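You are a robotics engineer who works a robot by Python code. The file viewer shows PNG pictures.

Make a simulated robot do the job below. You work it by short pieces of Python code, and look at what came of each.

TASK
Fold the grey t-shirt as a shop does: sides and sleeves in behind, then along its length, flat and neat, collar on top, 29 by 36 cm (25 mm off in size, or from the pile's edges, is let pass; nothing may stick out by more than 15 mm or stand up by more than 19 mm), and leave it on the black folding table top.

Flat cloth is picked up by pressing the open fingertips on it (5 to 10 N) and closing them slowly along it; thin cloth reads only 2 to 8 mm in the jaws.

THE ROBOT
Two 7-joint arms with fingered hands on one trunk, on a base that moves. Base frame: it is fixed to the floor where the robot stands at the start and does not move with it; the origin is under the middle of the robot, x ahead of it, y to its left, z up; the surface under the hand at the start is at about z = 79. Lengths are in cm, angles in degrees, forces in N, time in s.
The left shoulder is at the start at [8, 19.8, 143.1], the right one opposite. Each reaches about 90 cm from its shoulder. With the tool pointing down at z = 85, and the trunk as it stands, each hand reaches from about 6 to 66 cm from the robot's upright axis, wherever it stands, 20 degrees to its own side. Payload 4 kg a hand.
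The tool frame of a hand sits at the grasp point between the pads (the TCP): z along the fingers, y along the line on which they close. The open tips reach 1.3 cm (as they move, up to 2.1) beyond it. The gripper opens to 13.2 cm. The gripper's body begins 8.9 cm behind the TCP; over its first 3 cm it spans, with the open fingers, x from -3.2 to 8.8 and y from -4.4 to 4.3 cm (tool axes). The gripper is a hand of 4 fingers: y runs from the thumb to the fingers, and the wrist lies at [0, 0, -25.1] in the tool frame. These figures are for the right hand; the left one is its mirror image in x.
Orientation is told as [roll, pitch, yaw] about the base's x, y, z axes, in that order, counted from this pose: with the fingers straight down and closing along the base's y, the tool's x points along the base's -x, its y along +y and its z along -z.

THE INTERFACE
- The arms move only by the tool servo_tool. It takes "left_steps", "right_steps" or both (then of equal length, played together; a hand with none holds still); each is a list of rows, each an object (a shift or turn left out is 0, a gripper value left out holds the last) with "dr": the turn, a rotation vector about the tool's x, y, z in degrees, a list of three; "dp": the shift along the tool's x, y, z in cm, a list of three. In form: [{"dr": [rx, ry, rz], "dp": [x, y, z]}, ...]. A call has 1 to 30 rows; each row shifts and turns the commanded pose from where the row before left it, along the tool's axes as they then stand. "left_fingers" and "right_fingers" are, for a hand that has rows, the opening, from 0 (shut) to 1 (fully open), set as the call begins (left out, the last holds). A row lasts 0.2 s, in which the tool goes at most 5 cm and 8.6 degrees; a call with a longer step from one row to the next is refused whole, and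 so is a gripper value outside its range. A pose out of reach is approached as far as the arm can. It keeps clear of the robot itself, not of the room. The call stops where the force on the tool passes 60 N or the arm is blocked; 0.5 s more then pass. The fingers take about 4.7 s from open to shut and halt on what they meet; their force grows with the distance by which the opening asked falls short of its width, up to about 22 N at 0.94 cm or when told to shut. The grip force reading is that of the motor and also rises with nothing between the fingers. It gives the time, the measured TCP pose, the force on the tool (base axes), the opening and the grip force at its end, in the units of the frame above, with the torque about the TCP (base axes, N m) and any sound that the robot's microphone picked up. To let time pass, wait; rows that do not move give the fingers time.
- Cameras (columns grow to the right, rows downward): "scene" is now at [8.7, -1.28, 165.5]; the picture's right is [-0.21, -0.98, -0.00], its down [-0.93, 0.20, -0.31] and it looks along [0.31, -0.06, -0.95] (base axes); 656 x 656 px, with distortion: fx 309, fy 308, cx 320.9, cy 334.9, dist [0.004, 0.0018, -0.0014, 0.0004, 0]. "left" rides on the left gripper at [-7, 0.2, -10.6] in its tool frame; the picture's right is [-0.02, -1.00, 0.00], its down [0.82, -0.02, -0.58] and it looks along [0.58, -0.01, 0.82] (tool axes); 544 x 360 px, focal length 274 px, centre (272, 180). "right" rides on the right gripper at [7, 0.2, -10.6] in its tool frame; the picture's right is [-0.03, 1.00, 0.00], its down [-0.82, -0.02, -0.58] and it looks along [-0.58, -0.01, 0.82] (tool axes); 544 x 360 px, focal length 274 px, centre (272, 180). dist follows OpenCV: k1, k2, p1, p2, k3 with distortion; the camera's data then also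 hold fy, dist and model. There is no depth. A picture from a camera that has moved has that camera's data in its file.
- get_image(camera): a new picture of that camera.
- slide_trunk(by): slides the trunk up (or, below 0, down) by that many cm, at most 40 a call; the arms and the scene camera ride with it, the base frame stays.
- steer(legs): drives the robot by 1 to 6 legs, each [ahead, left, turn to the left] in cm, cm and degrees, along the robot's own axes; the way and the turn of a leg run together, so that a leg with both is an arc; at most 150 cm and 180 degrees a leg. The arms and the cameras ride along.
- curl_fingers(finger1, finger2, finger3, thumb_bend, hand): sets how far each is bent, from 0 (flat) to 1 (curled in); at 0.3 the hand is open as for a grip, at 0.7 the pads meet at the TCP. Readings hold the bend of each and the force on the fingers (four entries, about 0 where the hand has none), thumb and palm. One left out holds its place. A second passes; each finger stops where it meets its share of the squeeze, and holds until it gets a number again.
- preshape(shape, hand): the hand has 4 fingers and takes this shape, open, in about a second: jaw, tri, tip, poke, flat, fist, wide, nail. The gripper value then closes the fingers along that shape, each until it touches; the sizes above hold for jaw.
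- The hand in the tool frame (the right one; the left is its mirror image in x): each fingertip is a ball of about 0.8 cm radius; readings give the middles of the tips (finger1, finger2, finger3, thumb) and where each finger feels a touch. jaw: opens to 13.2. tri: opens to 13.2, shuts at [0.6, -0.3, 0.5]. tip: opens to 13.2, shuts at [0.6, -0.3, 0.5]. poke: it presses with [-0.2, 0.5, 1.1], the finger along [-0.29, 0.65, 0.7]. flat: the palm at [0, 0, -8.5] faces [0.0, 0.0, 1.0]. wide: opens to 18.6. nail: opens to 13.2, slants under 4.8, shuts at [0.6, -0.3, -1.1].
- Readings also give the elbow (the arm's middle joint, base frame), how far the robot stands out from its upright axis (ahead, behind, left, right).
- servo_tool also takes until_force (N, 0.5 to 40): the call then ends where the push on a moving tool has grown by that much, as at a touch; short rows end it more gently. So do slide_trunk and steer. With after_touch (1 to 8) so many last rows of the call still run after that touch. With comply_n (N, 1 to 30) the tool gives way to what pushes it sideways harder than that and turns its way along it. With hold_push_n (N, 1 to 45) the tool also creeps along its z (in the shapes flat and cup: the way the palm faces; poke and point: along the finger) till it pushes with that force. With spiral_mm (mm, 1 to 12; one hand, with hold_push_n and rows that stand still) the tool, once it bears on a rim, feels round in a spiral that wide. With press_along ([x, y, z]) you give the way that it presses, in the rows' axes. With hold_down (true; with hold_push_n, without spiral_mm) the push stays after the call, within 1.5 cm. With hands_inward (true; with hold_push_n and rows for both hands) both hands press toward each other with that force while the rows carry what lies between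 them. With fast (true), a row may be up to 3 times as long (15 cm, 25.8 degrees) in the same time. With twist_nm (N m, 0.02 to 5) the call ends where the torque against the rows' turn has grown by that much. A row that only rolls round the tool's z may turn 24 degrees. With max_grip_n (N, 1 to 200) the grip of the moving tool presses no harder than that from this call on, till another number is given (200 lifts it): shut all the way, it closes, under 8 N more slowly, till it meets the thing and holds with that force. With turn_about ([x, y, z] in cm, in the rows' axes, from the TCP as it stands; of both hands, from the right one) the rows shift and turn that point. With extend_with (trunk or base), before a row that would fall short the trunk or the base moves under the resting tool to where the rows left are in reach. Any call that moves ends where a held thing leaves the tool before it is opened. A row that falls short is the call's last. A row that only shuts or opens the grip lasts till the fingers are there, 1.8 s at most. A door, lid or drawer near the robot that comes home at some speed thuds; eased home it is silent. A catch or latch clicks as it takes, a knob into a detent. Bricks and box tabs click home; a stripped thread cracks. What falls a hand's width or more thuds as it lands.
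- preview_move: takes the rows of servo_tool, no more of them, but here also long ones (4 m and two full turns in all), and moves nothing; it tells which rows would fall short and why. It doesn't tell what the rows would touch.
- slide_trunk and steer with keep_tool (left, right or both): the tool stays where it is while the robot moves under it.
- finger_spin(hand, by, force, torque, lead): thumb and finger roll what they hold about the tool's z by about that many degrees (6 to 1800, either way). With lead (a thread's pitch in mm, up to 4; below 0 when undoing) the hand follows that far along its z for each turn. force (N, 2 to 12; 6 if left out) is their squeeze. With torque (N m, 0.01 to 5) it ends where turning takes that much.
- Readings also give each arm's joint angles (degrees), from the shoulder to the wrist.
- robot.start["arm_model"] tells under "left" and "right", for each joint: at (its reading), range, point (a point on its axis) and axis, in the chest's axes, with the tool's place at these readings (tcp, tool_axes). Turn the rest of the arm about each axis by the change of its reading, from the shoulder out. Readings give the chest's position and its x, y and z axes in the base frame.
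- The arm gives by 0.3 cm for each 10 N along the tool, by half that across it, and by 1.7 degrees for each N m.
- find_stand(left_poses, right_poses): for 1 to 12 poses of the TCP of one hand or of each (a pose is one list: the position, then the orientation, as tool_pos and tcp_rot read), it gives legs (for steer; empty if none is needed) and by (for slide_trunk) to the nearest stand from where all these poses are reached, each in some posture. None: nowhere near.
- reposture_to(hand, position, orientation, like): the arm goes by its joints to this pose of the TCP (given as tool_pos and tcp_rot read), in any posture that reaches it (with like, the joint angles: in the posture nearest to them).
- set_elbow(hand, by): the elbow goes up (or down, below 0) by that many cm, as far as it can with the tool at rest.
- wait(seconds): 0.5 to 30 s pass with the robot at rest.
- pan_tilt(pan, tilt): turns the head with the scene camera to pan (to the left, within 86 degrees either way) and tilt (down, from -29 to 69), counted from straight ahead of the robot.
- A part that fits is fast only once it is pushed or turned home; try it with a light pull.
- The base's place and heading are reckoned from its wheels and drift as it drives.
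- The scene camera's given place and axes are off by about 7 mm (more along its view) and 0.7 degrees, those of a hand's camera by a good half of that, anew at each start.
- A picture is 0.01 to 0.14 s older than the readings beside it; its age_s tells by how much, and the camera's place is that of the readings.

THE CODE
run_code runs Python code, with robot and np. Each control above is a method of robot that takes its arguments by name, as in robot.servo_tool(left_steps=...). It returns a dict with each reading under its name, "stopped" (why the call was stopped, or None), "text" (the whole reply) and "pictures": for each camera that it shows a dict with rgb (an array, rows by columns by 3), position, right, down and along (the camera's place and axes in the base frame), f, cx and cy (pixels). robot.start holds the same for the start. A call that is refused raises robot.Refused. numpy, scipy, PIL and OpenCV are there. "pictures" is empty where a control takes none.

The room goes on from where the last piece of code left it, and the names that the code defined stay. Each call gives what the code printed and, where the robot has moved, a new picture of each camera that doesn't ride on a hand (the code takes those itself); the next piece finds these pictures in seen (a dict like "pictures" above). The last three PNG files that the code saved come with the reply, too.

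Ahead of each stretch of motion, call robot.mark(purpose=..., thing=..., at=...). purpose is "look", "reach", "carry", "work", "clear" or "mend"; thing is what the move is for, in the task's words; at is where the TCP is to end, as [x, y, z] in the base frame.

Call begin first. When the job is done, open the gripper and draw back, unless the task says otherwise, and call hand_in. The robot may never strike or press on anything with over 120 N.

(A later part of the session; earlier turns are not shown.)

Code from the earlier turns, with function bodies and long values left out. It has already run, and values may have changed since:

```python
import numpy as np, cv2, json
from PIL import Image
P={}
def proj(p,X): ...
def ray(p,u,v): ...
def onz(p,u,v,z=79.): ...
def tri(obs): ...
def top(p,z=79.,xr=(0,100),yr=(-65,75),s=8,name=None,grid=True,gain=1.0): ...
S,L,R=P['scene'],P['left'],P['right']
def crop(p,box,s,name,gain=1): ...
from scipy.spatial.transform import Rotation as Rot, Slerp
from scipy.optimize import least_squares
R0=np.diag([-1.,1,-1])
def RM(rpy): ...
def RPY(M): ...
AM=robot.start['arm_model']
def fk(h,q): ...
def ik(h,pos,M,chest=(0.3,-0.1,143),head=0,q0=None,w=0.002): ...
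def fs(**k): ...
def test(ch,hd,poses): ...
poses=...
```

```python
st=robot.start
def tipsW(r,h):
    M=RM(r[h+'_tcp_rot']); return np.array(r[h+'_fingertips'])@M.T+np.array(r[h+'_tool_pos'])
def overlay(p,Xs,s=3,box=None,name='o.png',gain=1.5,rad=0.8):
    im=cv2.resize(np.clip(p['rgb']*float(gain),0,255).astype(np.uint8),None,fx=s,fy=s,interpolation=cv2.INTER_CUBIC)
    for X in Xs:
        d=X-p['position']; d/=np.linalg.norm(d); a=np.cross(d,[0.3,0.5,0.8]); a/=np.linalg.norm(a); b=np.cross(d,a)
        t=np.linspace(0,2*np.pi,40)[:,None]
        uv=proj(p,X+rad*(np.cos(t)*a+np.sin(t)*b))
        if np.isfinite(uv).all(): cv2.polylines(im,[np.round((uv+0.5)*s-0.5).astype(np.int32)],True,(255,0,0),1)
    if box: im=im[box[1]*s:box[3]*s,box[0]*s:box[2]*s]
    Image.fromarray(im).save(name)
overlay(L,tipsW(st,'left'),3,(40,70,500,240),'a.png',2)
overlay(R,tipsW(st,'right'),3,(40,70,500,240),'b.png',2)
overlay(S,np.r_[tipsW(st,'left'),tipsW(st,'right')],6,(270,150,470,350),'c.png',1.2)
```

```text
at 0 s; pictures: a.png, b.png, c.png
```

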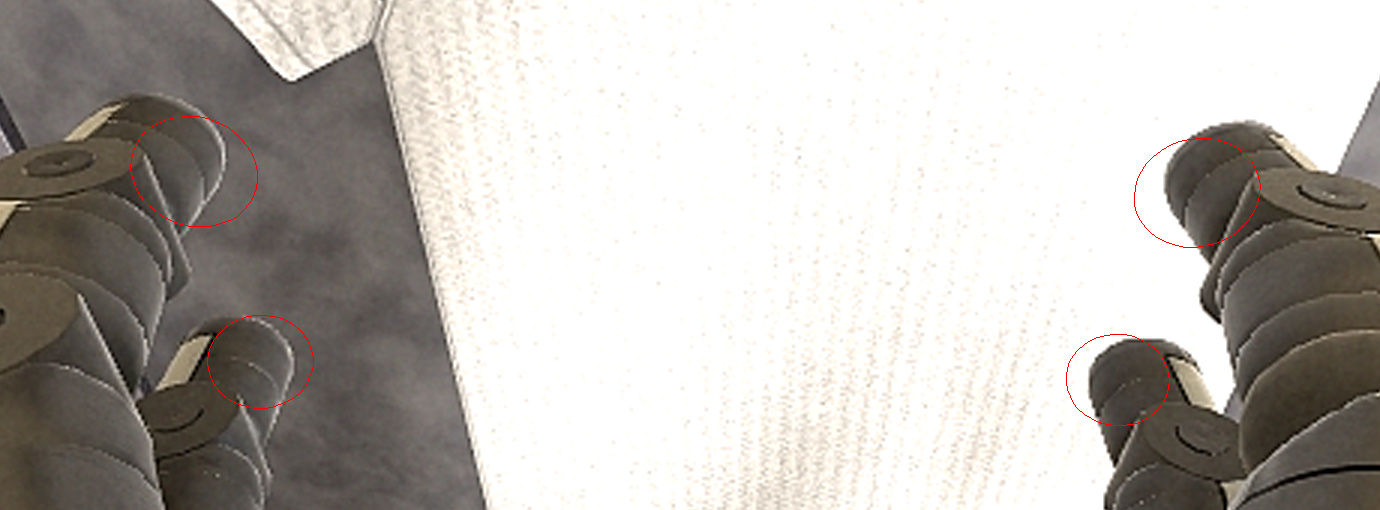

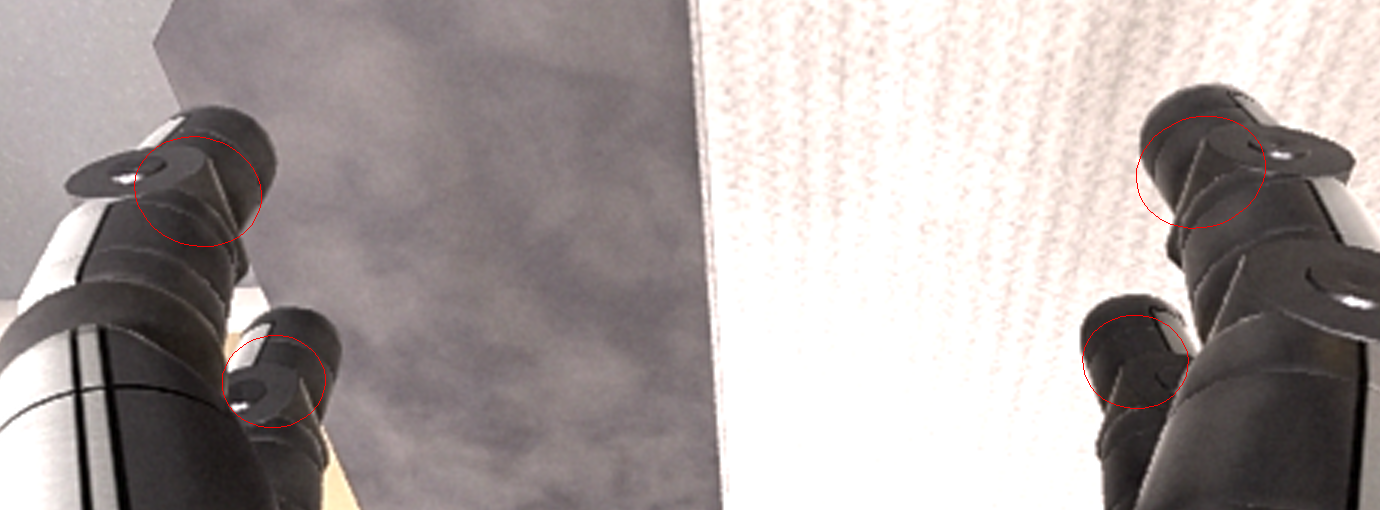

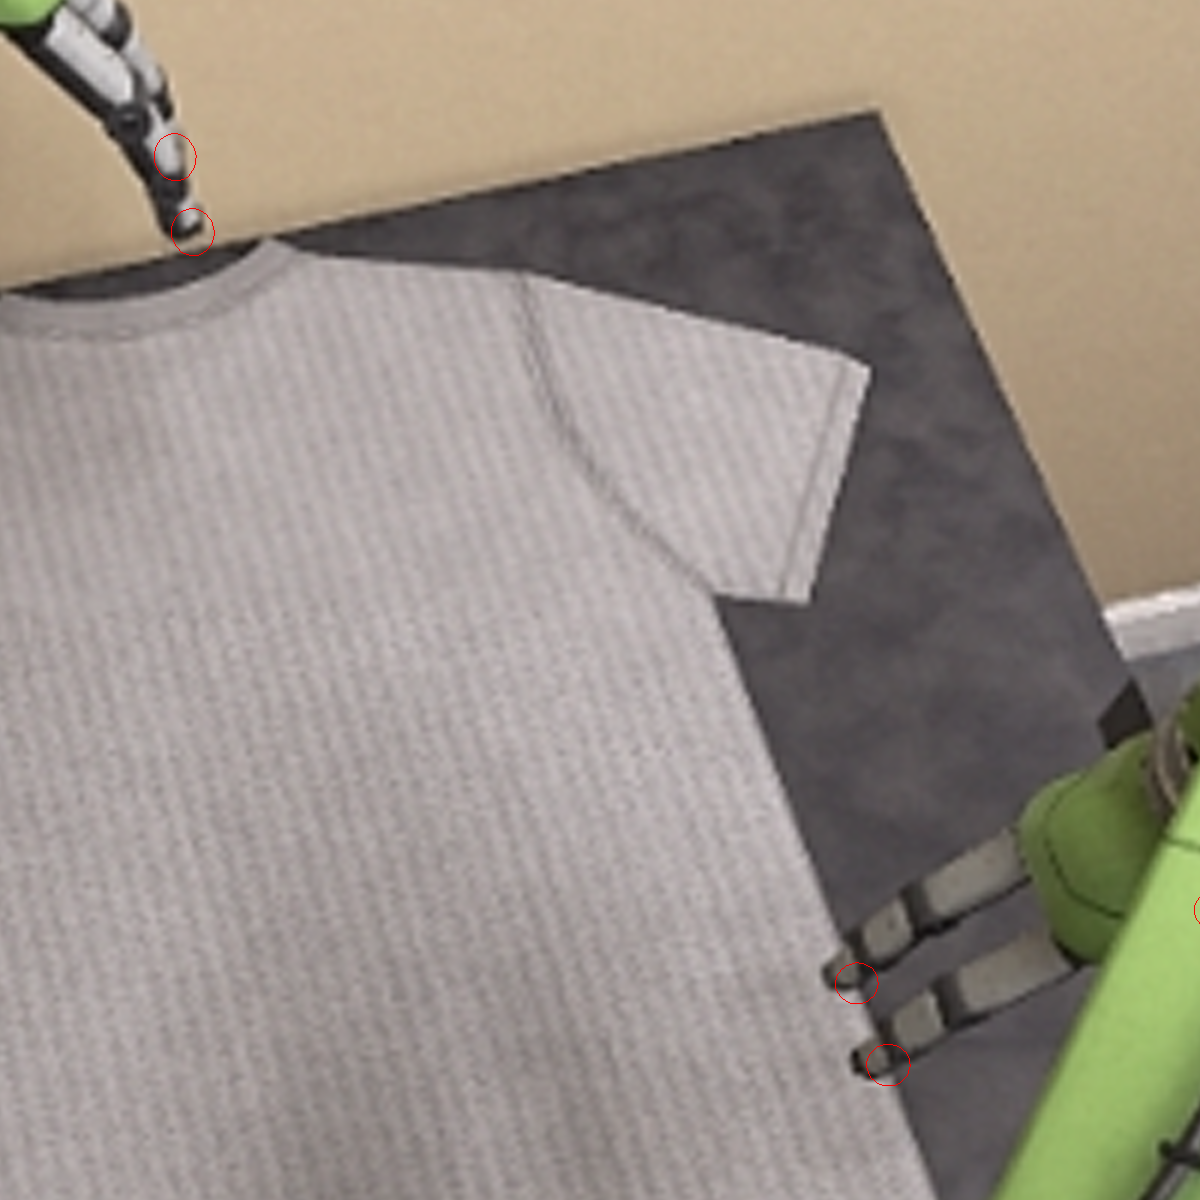

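```python
CAL={c:np.zeros(6) for c in ['scene','left','right']}
def cor(p,c,v=None):
    v=CAL[c] if v is None else v
    B=np.stack([p['right'],p['down'],p['along']],1)
    B2=B@Rot.from_rotvec(np.radians(v[3:])).as_matrix()
    q=dict(p); q['position']=p['position']+B@v[:3]; q['right'],q['down'],q['along']=B2.T
    return q
# observations: (cam, picture, known point or feature name, uv, sigma)
OBS=[]
def near(p,Xs,uv):
    U=proj(p,Xs); i=np.nanargmin(np.linalg.norm(U-uv,axis=1)); return Xs[i],U[i]
for c,p,lst in [('left',L,[((194,171),(-32,-22)),((1197,192),(31,-16)),((261,362),(-21,2)),((1118,380),(23,5))]),
                ('right',R,[((198,191),(15,-31)),((1201,172),(4,-33)),((275,382),(15,-29)),((1135,362),(-2,-21))])]:
    for u,d in lst:
        X,U=near(p,tipsW(st,c),np.array(u)/3+[40,70]); OBS.append((c,p,X,U+np.array(d)/3,2.0))
T=np.r_[tipsW(st,'left'),tipsW(st,'right')]
for u,d in [((193,231),(-12,-12)),((857,983),(-14,-11)),((888,1065),(-13,-3))]:
    X,U=near(S,T,np.array(u)/6+[270,150]); OBS.append(('scene',S,X,U+np.array(d)/6,0.7))
for n,u in dict(apR=(716,596),loR=(809,603),upR=(871,369),shR=(522,271),coR=(271,238)).items():
    OBS.append(('scene',S,n,(np.array(u)+.5)/6-.5+[270,150],0.6))
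for n,u in dict(apR=(564,510),loR=(509,498),upR=(437,592),shR=(610,643),coR=(724,668)).items():
    OBS.append(('right',R,n,(np.array(u)+.5)/2-.5,0.8))
for n,u in dict(apR=(1020,157),loR=(1073,184),hemL=(417,528),apL=(329,168),loL=(276,194)).items():
    OBS.append(('left',L,n,(np.array(u)+.5)/2-.5,0.8))
def BA(OBS,z0=79.2,sz=0.6):
    names=sorted({o[2] for o in OBS if isinstance(o[2],str)}); cams=['scene','left','right']
    x0=np.r_[np.concatenate([CAL[c] for c in cams]),z0,np.concatenate([onz(*[(o[1],*o[3]) for o in OBS if isinstance(o[2],str) and o[2]==n][0])[:2] for n in names])]
    def f(x):
        r=[]
        for c,p,X,uv,s in OBS:
            i=cams.index(c)
            if isinstance(X,str): j=19+2*names.index(X); X=np.r_[x[j:j+2],x[18]]
            r+=list((proj(cor(p,c,x[6*i:6*i+6]),X)-uv)/s)
        r+=list(x[:6]/[.5,.5,.8,.5,.5,.5])+list(x[6:12]/[.3,.3,.45,.35,.35,.35])+list(x[12:18]/[.3,.3,.45,.35,.35,.35])+[(x[18]-z0)/sz]
        return np.array(r)
    s=least_squares(f,x0); x=s.x
    for i,c in enumerate(cams): CAL[c]=x[6*i:6*i+6]
    print(CAL,'z',x[18],'rms',np.sqrt(np.mean(s.fun**2)))
    return {n:x[19+2*i:21+2*i] for i,n in enumerate(names)},x[18]
F,zt=BA(OBS); print(F)
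for c in P: top(cor(P[c],c),z=zt,name=f'top_{c}.png',xr=(10,95),yr=(-60,40),s=11)
```

```text
{'scene': array([ 0.45, -0.05,  0.18, -0.27,  0.03, -0.08]), 'left': array([ 0.09,  0.07,  0.73,  0.01, -0.34, -0.18]), 'right': array([-0.06,  0.33, -0.21, -0.64, -0.27, -0.07])} z 79.32903276446457 rms 0.6001268052126608
{'apL': array([58.01, 15.15]), 'apR': array([ 60.03, -34.83]), 'coR': array([ 88.15, -16.6 ]), 'hemL': array([16.66, 13.29]), 'loL': array([55.97, 19.56]), 'loR': array([ 58.35, -39.54]), 'shR': array([ 82.64, -29.95]), 'upR': array([ 72.17, -47.39])}
at 0 s; pictures: top_scene.png, top_left.png, top_right.png
```

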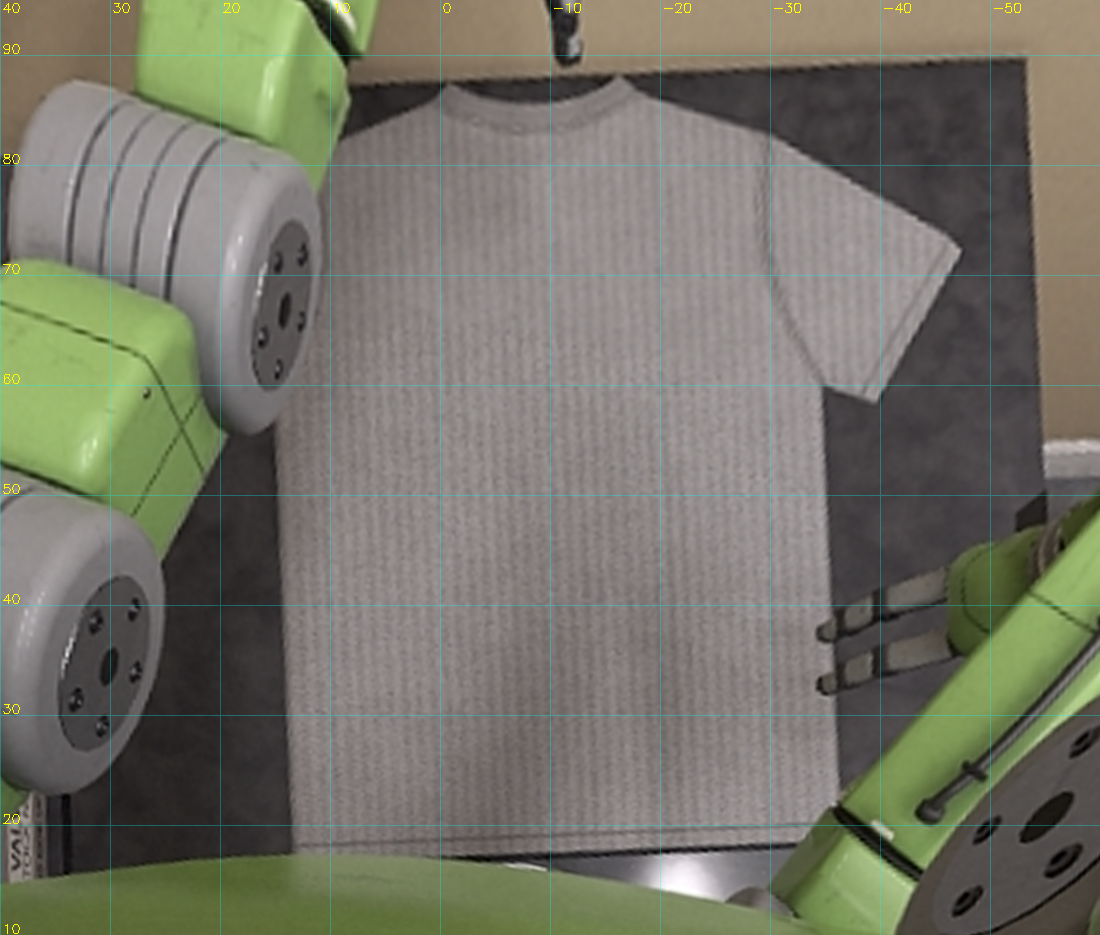

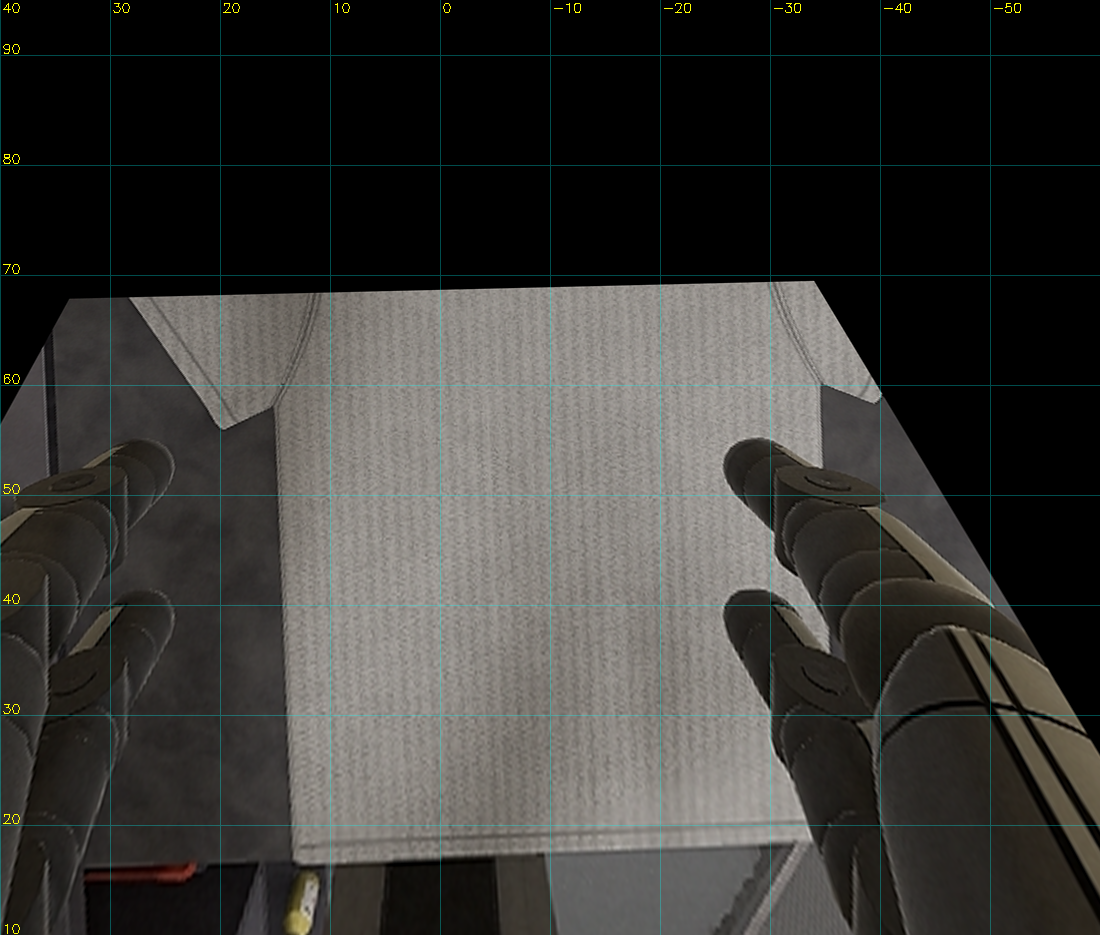

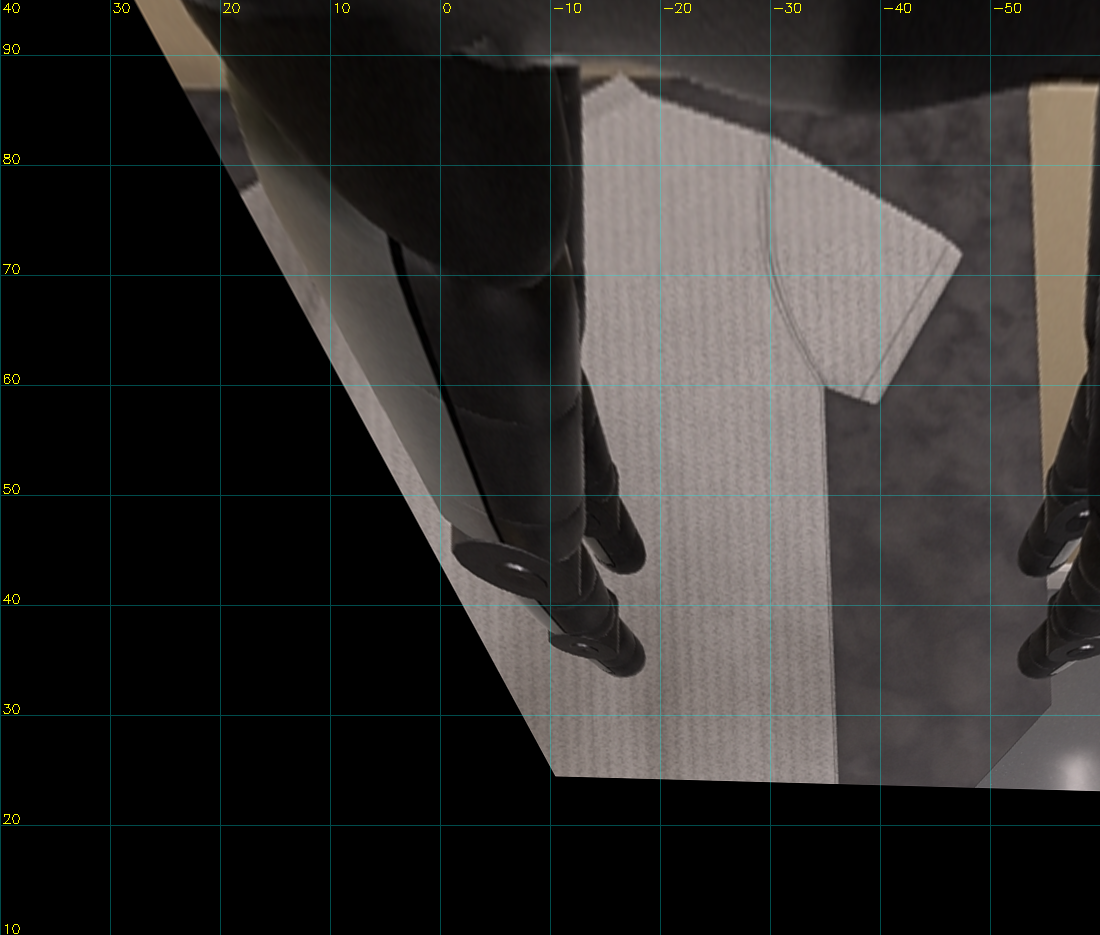

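```python
ANG=2.3; O=np.array([17.66,-11.69]); ZT=79.3
def W(u,v,z=0):
    a=np.radians(ANG); return np.array([O[0]+u*np.cos(a)-v*np.sin(a),O[1]+u*np.sin(a)+v*np.cos(a),z])
def UV(p):
    a=np.radians(ANG); d=np.array(p[:2])-O; return np.array([d[0]*np.cos(a)+d[1]*np.sin(a),-d[0]*np.sin(a)+d[1]*np.cos(a)])
print({k:UV(v) for k,v in F.items()})
def pp(u,v,z,r,p,y): return list(np.round(W(u,v,z),1))+[r,p,y]
def test(ch,hd,poses):
    print('stand',ch,hd)
    for h,ps in poses.items():
        q=None
        for p in ps:
            q,e,pts=ik(h,p[:3],RM(p[3:]),np.array(ch,float),hd,q)
            print('  ',h,np.array(p),'err %.2f'%e,np.round(q),'elb',np.round(pts[3]),'wr',np.round(pts[5]))
poses={'left':[pp(50,-33,81,0,0,-30),pp(50,-27,93,0,0,-20),pp(50,-14.5,97,0,0,2),pp(50,-2,91,-15,0,20),pp(50,3,82,-30,0,32)],
       'right':[pp(4,-21.5,81,0,0,2),pp(4,-14.5,87,0,0,2),pp(4,-8.5,82,-30,0,2)]}
test((8,-12,125),-42,poses); test((9,-12,128),-40,poses); test((8,-12,121),-35,poses)
```

```text
{'apL': array([41.39, 25.2 ]), 'apR': array([ 41.4 , -24.82]), 'coR': array([70.23, -7.73]), 'hemL': array([ 0.01, 25.  ]), 'loL': array([39.53, 29.69]), 'loR': array([ 39.54, -29.47]), 'shR': array([ 64.2 , -20.86]), 'upR': array([ 53.03, -37.86])}
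stand (8, -12, 125) -42
   left [ 68.9 -42.7  81.    0.    0.  -30. ] err 0.00 [  -2.   47.    3.   48.  138.  121. -118.] elb [ 47. -21. 105.] wr [ 69. -43. 106.]
   left [ 68.7 -36.7  93.    0.    0.  -20. ] err 0.00 [   3.   27.   47.   40.  116.  152. -134.] elb [ 46. -18. 109.] wr [ 69. -37. 118.]
   left [ 68.2 -24.2  97.    0.    0.    2. ] err 0.00 [  14.    3.   84.   30.  107.  162. -133.] elb [ 43. -11. 111.] wr [ 68. -24. 122.]
   left [ 67.7 -11.7  91.  -15.    0.   20. ] err 0.00 [  37.  -18.   72.   67.  131.  153. -122.] elb [ 38.  -3. 102.] wr [ 65.  -6. 115.]
   left [ 67.5  -6.7  82.  -30.    0.   32. ] err 0.01 [  53.  -10.   27.   99.  162.  129. -105.] elb [32. -1. 93.] wr [ 61.   4. 104.]
   right [ 22.5 -33.   81.    0.    0.    2. ] err 0.00 [ -39.  -50.   56.  107.   60. -147.  -36.] elb [ -7. -31.  98.] wr [ 22. -33. 106.]
   right [ 22.2 -26.   87.    0.    0.    2. ] err 0.00 [ -57.  -64.   80.   98.   65. -154.  -12.] elb [ -6. -34. 103.] wr [ 22. -26. 112.]
   right [ 22. -20.  82. -30.   0.   2.] err 0.00 [ -91.  -48.   91.   54.   50. -162.   23.] elb [  2. -31. 104.] wr [ 22.  -7. 104.]
stand (9, -12, 128) -40
   left [ 68.9 -42.7  81.    0.    0.  -30. ] err 0.00 [  -5.   48.    0.   44.  143.  113. -112.] elb [ 47. -21. 108.] wr [ 69. -43. 106.]
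   left [ 68.7 -36.7  93.    0.    0.  -20. ] err 0.00 [  -0.   26.   41.   45.  120.  147. -129.] elb [ 46. -18. 110.] wr [ 69. -37. 118.]
   left [ 68.2 -24.2  97.    0.    0.    2. ] err 0.00 [  11.    1.   76.   40.  107.  162. -131.] elb [ 43. -10. 111.] wr [ 68. -24. 122.]
   left [ 67.7 -11.7  91.  -15.    0.   20. ] err 0.00 [  34.  -16.   62.   74.  133.  149. -119.] elb [ 38.  -3. 103.] wr [ 65.  -6. 115.]
   left [ 67.5  -6.7  82.  -30.    0.   32. ] err 0.45 [  49.    7.  -11.  119.  162.  127. -104.] elb [32. -1. 94.] wr [ 61.   4. 104.]
   right [ 22.5 -33.   81.    0.    0.    2. ] err 0.00 [ -37.  -49.   46.  111.   53. -139.  -42.] elb [ -8. -32. 100.] wr [ 22. -33. 106.]
   right [ 22.2 -26.   87.    0.    0.    2. ] err 0.00 [ -57.  -61.   69.  105.   60. -148.  -15.] elb [ -6. -35. 104.] wr [ 22. -26. 112.]
   right [ 22. -20.  82. -30.   0.   2.] err 0.00 [ -92.  -46.   81.   60.   50. -160.   25.] elb [  3. -32. 105.] wr [ 22.  -7. 104.]
stand (8, -12, 121) -35
   left [ 68.9 -42.7  81.    0.    0.  -30. ] err 0.00 [ -10.   56.    1.   41.  138.  121. -117.] elb [ 47. -21. 105.] wr [ 69. -43. 106.]
   left [ 68.7 -36.7  93.    0.    0.  -20. ] err 0.00 [  -5.   36.   47.   31.  117.  151. -132.] elb [ 46. -18. 109.] wr [ 69. -37. 118.]
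   left [ 68.2 -24.2  97.    0.    0.    2. ] err 0.00 [   5.   14.   85.   18.  108.  162. -131.] elb [ 43. -10. 111.] wr [ 68. -24. 122.]
   left [ 67.7 -11.7  91.  -15.    0.   20. ] err 0.00 [  27.  -13.   79.   59.  126.  158. -123.] elb [ 38.  -2. 101.] wr [ 65.  -6. 115.]
   left [ 67.5  -6.7  82.  -30.    0.   32. ] err 0.00 [  42.  -19.   52.   84.  162.  127. -101.] elb [32.  1. 93.] wr [ 61.   4. 104.]
   right [ 22.5 -33.   81.    0.    0.    2. ] err 0.00 [ -34.  -62.   67.  109.   64. -152.  -30.] elb [ -7. -32.  97.] wr [ 22. -33. 106.]
   right [ 22.2 -26.   87.    0.    0.    2. ] err 2.53 [ -54.  -64.   75.  109.   73. -162.   -1.] elb [ -5. -35.  98.] wr [ 22. -26. 110.]
   right [ 22. -20.  82. -30.   0.   2.] err 3.31 [ -87.  -57.   93.   64.   51. -162.   25.] elb [  2. -34. 100.] wr [ 21.  -9. 102.]
at 0 s; pictures: none, as the robot has not moved
```

```python
from scipy.interpolate import CubicSpline, PchipInterpolator
from scipy.spatial.transform import RotationSpline
last=robot.start
def pose(h,r=None):
    r=r or last; return np.array(r[h+'_tool_pos'],float),RM(r[h+'_tcp_rot'])
def rows_from(p0,M0,ps,Ms):
    rows=[]
    for p,M in zip(ps,Ms):
        rows.append({'dp':[float(x) for x in M0.T@(p-p0)],'dr':[float(x) for x in Rot.from_matrix(M0.T@M).as_rotvec(degrees=True)]})
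        p0,M0=p,M
    return rows
def ease(n,k=0.25):
    t=(np.arange(n)+.5)/n; v=np.minimum(1,np.minimum(t,1-t)/k+0.1); s=np.cumsum(v); return s/s[-1]
def path(start,wps,n,k=0.25):
    ps=np.array([start[0]]+[w[0] for w in wps],float); Ms=[start[1]]+[w[1] for w in wps]
    d=[np.linalg.norm(ps[i+1]-ps[i])+0.2*np.degrees(Rot.from_matrix(Ms[i].T@Ms[i+1]).magnitude())+1e-3 for i in range(len(wps))]
    t=np.r_[0,np.cumsum(d)]; t/=t[-1]; s=np.clip(ease(n,k),0,1)
    pp_=PchipInterpolator(t,ps)(s) if len(wps)>1 else ps[0]+s[:,None]*(ps[1]-ps[0])
    return pp_,Slerp(t,Rot.from_matrix(Ms))(s).as_matrix()
def mk(h,wps,n,k=0.25,start=None):
    s=start or pose(h); return rows_from(*s,*path(s,wps,n,k))
def show(r,hs=('left','right')):
    print('t',r['time'],'stopped',r['stopped'],'base',r.get('robot x, y, heading'),'chest',r.get('chest position'))
    for h in hs:
        print(' ',h,r[h+'_tool_pos'],r[h+'_tcp_rot'],'F',r[h+'_force'],'w',r[h+'_gripper_width'],'g',r[h+'_grip_force'],'ff',r[h+'_finger forces'],'q',r[h+'_joint angles'])
def do(f,**k):
    global last
    r=getattr(robot,f)(**k); last=r; return r
def pic(c):
    return cor(robot.get_image(camera=c)['pictures'][c],c)
robot.mark(purpose='reach',thing='right sleeve and right hem corner of the grey t-shirt',at=[68.9,-42.7,86])
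r=do('steer',legs=[[12.6,-8.8,-38]]); print(r['text'])
```

```text
time: 2.7
left_tool_pos: [58.83, -51.29, 109.91]
left_tcp_rot: [0.1, 0.1, -37.4]
left_force: [-0.2, -0.1, 1.1]
left_torque: [-0.2, 0.14, -0.02]
left_gripper_width: 13.19
left_grip_force: 0.0
left_shape: jaw
left_bend: [0.3, 0.3, 0.3, 0.3]
left_finger forces: [0.0, 0.0, 0.2, 0.0, 0.1, 0.0]
left_fingertips: [[-1.73, 7.38, 0.52], [1.75, 7.38, 0.47], [1.79, -7.4, 0.5], [-1.8, -7.4, 0.45]]
left_joint angles: [-20.2, 49.3, 12.8, 49.4, 122.0, 145.2, -127.7]
left_elbow: [42.8, -25.9, 127.4]
right_tool_pos: [10.58, -58.04, 98.59]
right_tcp_rot: [0.1, 0.2, -37.4]
right_force: [1.2, 1.7, -0.6]
right_torque: [-0.33, 0.28, 0.07]
right_gripper_width: 13.19
right_grip_force: 0.1
right_shape: jaw
right_bend: [0.3, 0.3, 0.3, 0.3]
right_finger forces: [0.0, 0.0, 0.0, 0.1, 0.1, 0.0]
right_fingertips: [[1.76, 7.3, 0.46], [-1.8, 7.42, 0.59], [-1.82, -7.43, 0.56], [1.81, -7.34, 0.5]]
right_joint angles: [36.3, -38.2, 51.7, 101.3, 64.5, -153.2, -61.8]
right_elbow: [2.3, -29.7, 114.4]
trunk travel left (down, up): [-84.0, 0.0]
robot x, y, heading: [8.63, -12.0, -37.4]
stands out: [73.0, 28.0, 28.0, 44.0]
chest position: [8.92, -12.44, 143.04]
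chest axes: [[0.7947, -0.607, -0.0028], [0.607, 0.7947, 0.0017], [0.0012, -0.0031, 1.0]]
head pan, tilt: [-12.0, 71.7]
at 3 s; pictures: scene
```

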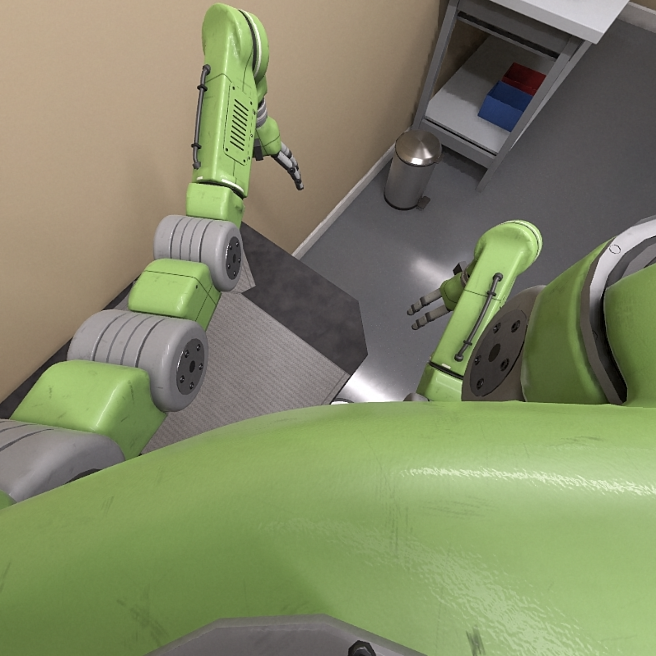

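```python
r=do('slide_trunk',by=-13); show(r)
def frame(ridge,roll=0):
    # tool pose whose -x runs along 'ridge' (base axes), fingers as far down as possible, then rolled about the ridge
    x=-np.array(ridge,float); x/=np.linalg.norm(x)
    z=np.array([0,0,-1.]); z-=x*(z@x); z/=np.linalg.norm(z)
    M=np.stack([x,np.cross(z,x),z],1)
    return Rot.from_rotvec(-x*np.radians(roll)).as_matrix()@M
def D(du,dv,dz=0): return W(du,dv,dz)-W(0,0,0)
wl=[(W(50,-33,86),RM([0,0,-29])),(W(50,-33,81),RM([0,0,-29]))]
wr=[(W(4,-21.5,86),RM([0,0,2.3])),(W(4,-21.5,81),RM([0,0,2.3]))]
for ph in [30,60,90,120,150,175]:
    c,s=np.cos(np.radians(ph)),np.sin(np.radians(ph))
    wl.append((W(50,-14.5-17.5*c,81+15*s),frame(D(.85,-.53*c,.45*s))))
    wr.append((W(4,-14.5-6*c,81+5.5*s),RM([0,0,2.3])))
def prev(wl=None,wr=None):
    k={}
    if wl: k['left_steps']=rows_from(*pose('left'),[w[0] for w in wl],[w[1] for w in wl])
    if wr: k['right_steps']=rows_from(*pose('right'),[w[0] for w in wr],[w[1] for w in wr])
    print(robot.preview_move(**k)['text'])
prev(wl,wr)
Sx=pic('scene'); top(Sx,ZT,name='a.png',xr=(10,95),yr=(-60,40),s=11)
Lx=pic('left'); top(Lx,ZT,name='b.png',xr=(10,95),yr=(-60,40),s=11)
```

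```text
t 4.8 stopped None base [8.64, -12.0, -37.4] chest [8.9, -12.27, 130.23]
  left [58.83, -51.17, 97.0] [0.1, 0.1, -37.4] F [-0.6, -0.8, 2.8] w 13.19 g 0.1 ff [0.0, 0.0, 0.0, 0.0, 0.1, 0.0] q [-20.2, 49.8, 11.4, 50.3, 122.0, 145.2, -127.7]
  right [10.56, -57.93, 85.67] [0.0, 0.1, -37.4] F [0.6, 1.5, 0.9] w 13.19 g 0.1 ff [0.0, 0.0, 0.0, 0.1, 0.0, 0.0] q [36.4, -37.7, 50.8, 101.7, 64.5, -153.1, -61.9]
right hand would fall short: row 1, 2, 3, 4, 5, 6, 7, 8 (row 1: the arm would meet the robot's body; short by 16.1 cm and 23.0 degrees; another posture of the arm reaches the last pose; with extend_with the robot looks for a place from which the rows are in reach)
left fingertips at the last pose, as now bent (base frame): [[64.8, 0.5, 81.8], [61.8, -1.5, 81.7], [70.1, -13.7, 81.7], [73.1, -11.7, 81.9]]
right fingertips at the last pose, as now bent (base frame): [[19.9, -12.6, 81.0], [23.5, -12.5, 81.0], [24.1, -27.2, 81.0], [20.5, -27.4, 81.0]]
at 5 s; pictures: scene, a.png, b.png
```

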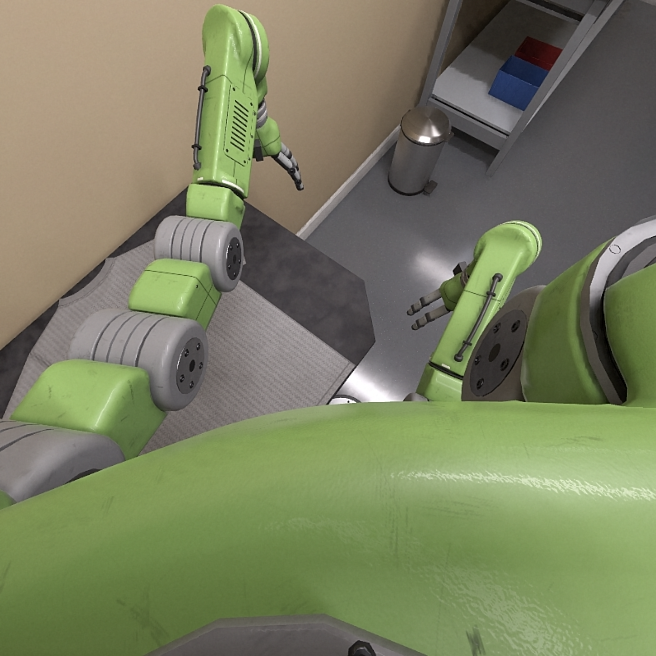

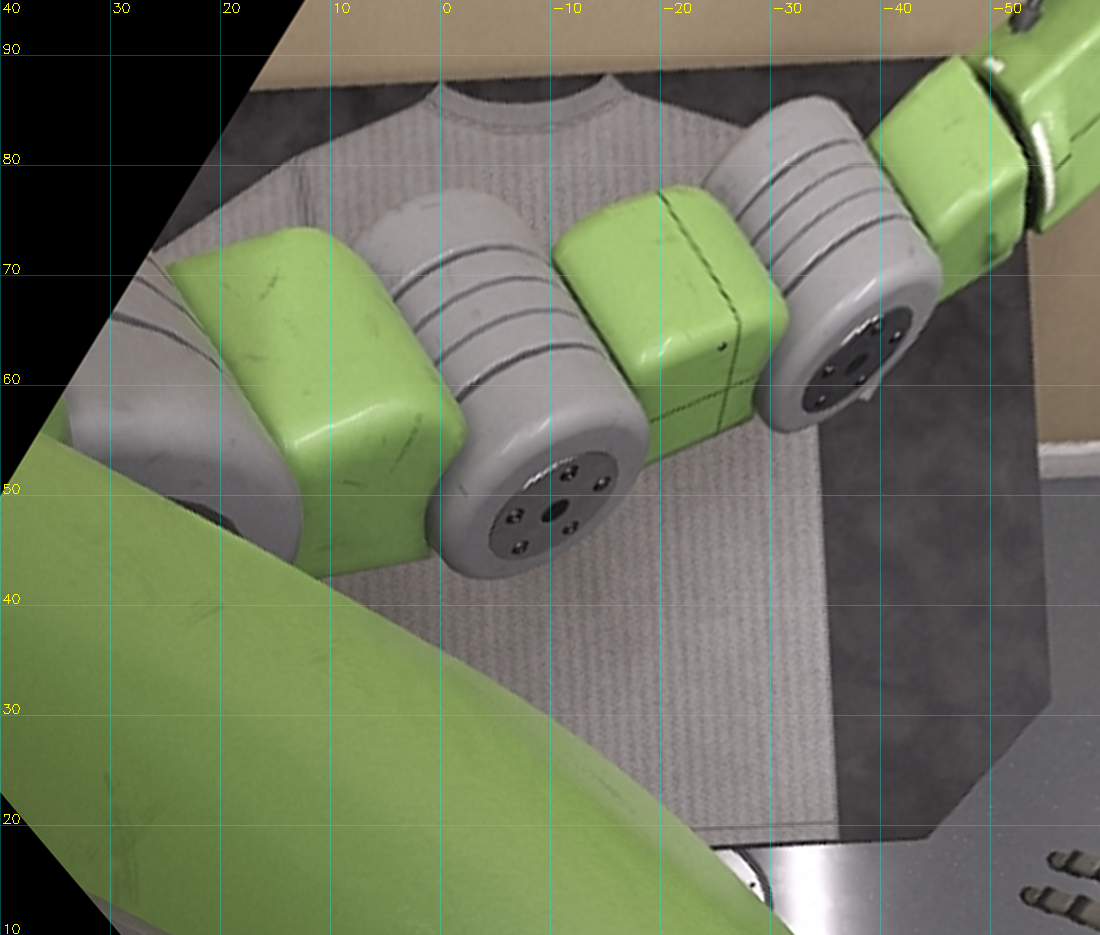

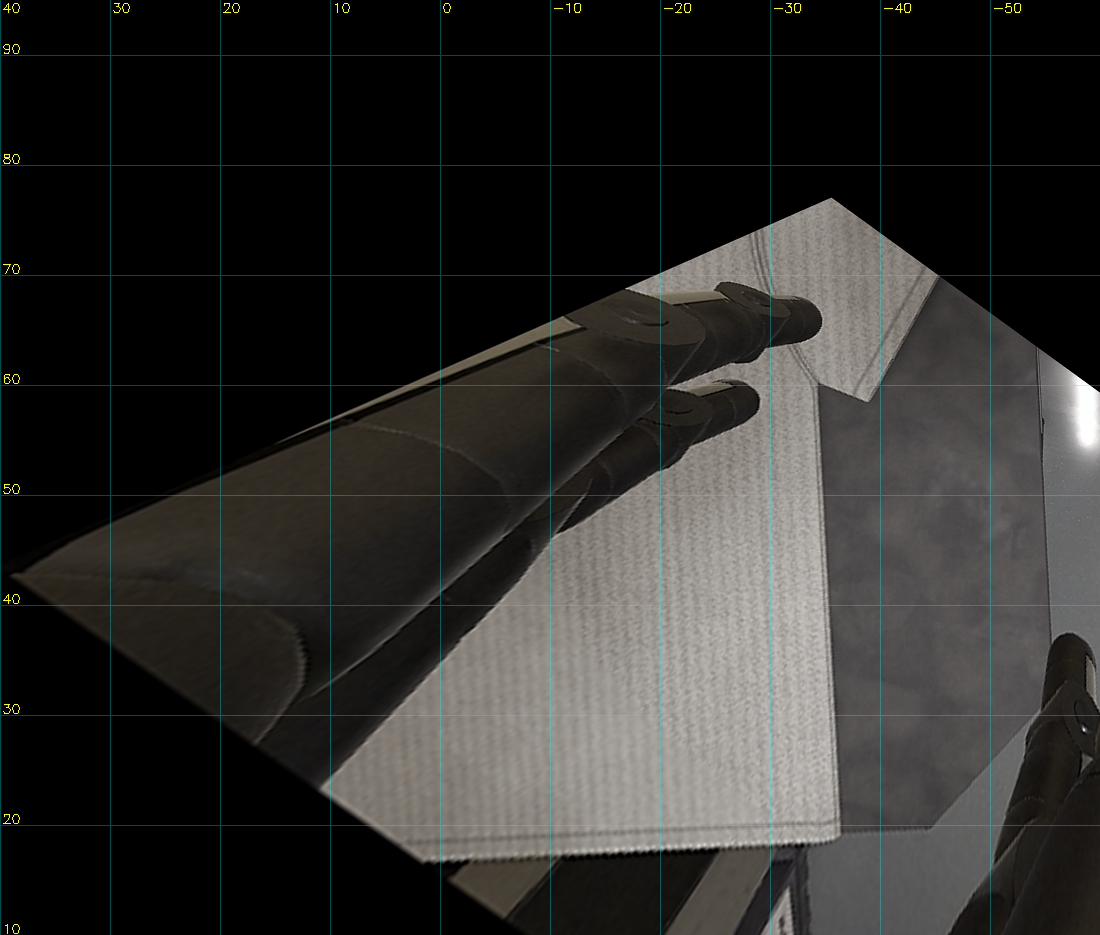

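```python
for via in [[(20,-54,87),(26,-44,87)],[(24,-54,87),(29,-42,87)],[(20,-54,85),(26,-44,84)]]:
    print(via)
    prev(None,[(np.array(via[0],float),RM([0,0,-25])),(np.array(via[1],float),RM([0,0,-12]))]+wr)
```

```text
[(20, -54, 87), (26, -44, 87)]
every row is in reach
right fingertips at the last pose, as now bent (base frame): [[19.9, -12.6, 81.0], [23.5, -12.4, 81.0], [24.1, -27.2, 81.0], [20.5, -27.4, 81.0]]
[(24, -54, 87), (29, -42, 87)]
every row is in reach
right fingertips at the last pose, as now bent (base frame): [[19.9, -12.6, 81.0], [23.5, -12.5, 81.0], [24.1, -27.2, 81.0], [20.5, -27.4, 81.0]]
[(20, -54, 85), (26, -44, 84)]
every row is in reach
right fingertips at the last pose, as now bent (base frame): [[19.9, -12.6, 81.0], [23.5, -12.4, 81.0], [24.1, -27.2, 81.0], [20.5, -27.4, 81.0]]
at 5 s; pictures: scene
```

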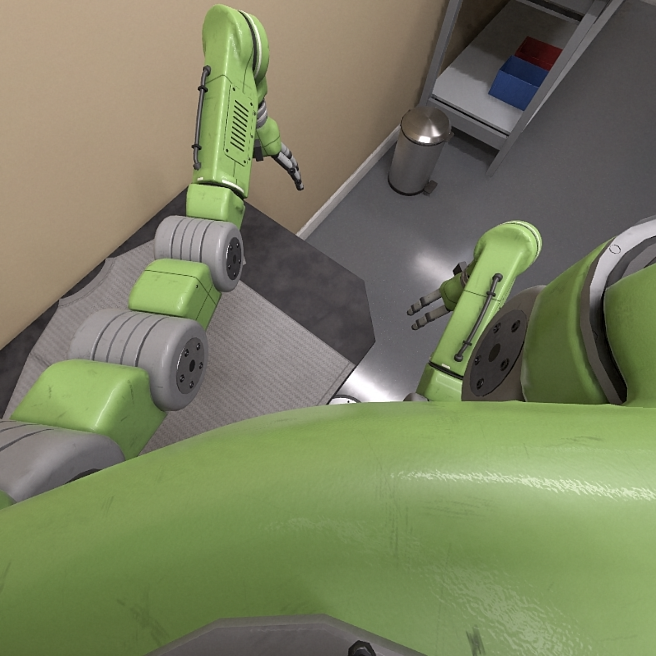

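```python
ANG=2.8; O=np.array([17.65,-11.35])
up=np.array([53.03,-37.86]); lo=np.array([39.54,-29.47]); e=(up-lo)/np.linalg.norm(up-lo); nin=np.array([-e[1],e[0]])
print(e,nin,np.degrees(np.arctan2(e[1],e[0])))
WO=4.2
gL=up-4.5*e+(0.8+(WO+1.6)/2)*nin; gR=np.array([3.6,-24.95+0.8+(WO+1.6)/2]); print(gL,gR)
yL=np.degrees(np.arctan2(e[1],e[0]))+ANG
ls=mk('left',[(W(*gL,89)+[-1.5,-1.5,0],RM([0,0,yL])),(W(*gL,84.5),RM([0,0,yL]))],18)
rs=mk('right',[(np.array([20,-54,86.5]),RM([0,0,-25])),(np.array([25,-44,86.5]),RM([0,0,-12])),(W(*gR,84.5),RM([0,0,ANG]))],18)
print(robot.preview_move(left_steps=ls,right_steps=rs)['text'])
r=do('servo_tool',left_steps=ls,right_steps=rs,left_fingers=WO/13.2,right_fingers=WO/13.2); show(r)
print(W(*gL,84.5),W(*gR,84.5),r['left_fingertips'],r['right_fingertips'])
def hands(tag='',gain=1.3):
    global Lx,Rx
    Lx=pic('left');Rx=pic('right')
    ims=[cv2.resize(np.clip(p['rgb']*gain,0,255).astype(np.uint8)[::-1,::-1],None,fx=2,fy=2,interpolation=cv2.INTER_CUBIC) for p in (Lx,Rx)]
    Image.fromarray(np.vstack(ims)).save('hands.png')
hands()
top(Lx,ZT,name='a.png',xr=(52,80),yr=(-55,-25),s=25); top(Rx,ZT,name='b.png',xr=(12,42),yr=(-48,-18),s=25)
```

```text
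[ 0.85 -0.53] [0.53 0.85] -31.879223358332442
[ 51.16 -32.34] [  3.6  -21.25]
every row is in reach
left fingertips at the last pose, as now bent (base frame): [[75.5, -35.4, 84.0], [72.3, -33.7, 84.0], [65.1, -46.6, 84.0], [68.3, -48.4, 84.0]]
right fingertips at the last pose, as now bent (base frame): [[20.1, -25.0, 84.0], [23.7, -24.8, 84.0], [24.4, -39.6, 84.0], [20.8, -39.7, 84.0]]
t 9.8 stopped None base [8.64, -12.0, -37.4] chest [8.93, -12.18, 130.12]
  left [70.21, -40.97, 84.52] [-0.1, 0.2, -29.2] F [0.4, -2.1, -0.4] w 4.2 g 0.0 ff [0.1, 0.0, 0.0, 0.0, 0.1, 0.0] q [-5.3, 49.8, -0.8, 45.5, 141.4, 116.1, -115.3]
  right [22.26, -32.31, 84.53] [0.0, 0.1, 2.9] F [1.2, 1.1, -0.3] w 4.05 g 0.1 ff [0.0, 0.1, 0.1, 0.0, 0.1, 0.0] q [-38.6, -55.0, 51.9, 111.4, 53.0, -138.9, -38.6]
[ 70.33 -41.15  84.5 ] [ 22.28 -32.4   84.5 ] [[-1.84, 2.9, 0.58], [1.81, 2.88, 0.46], [1.78, -2.93, 0.5], [-1.83, -2.95, 0.47]] [[1.78, 2.91, 0.48], [-1.75, 2.86, 0.45], [-1.72, -2.89, 0.49], [1.75, -2.92, 0.5]]
at 10 s; pictures: scene, hands.png, a.png, b.png
```

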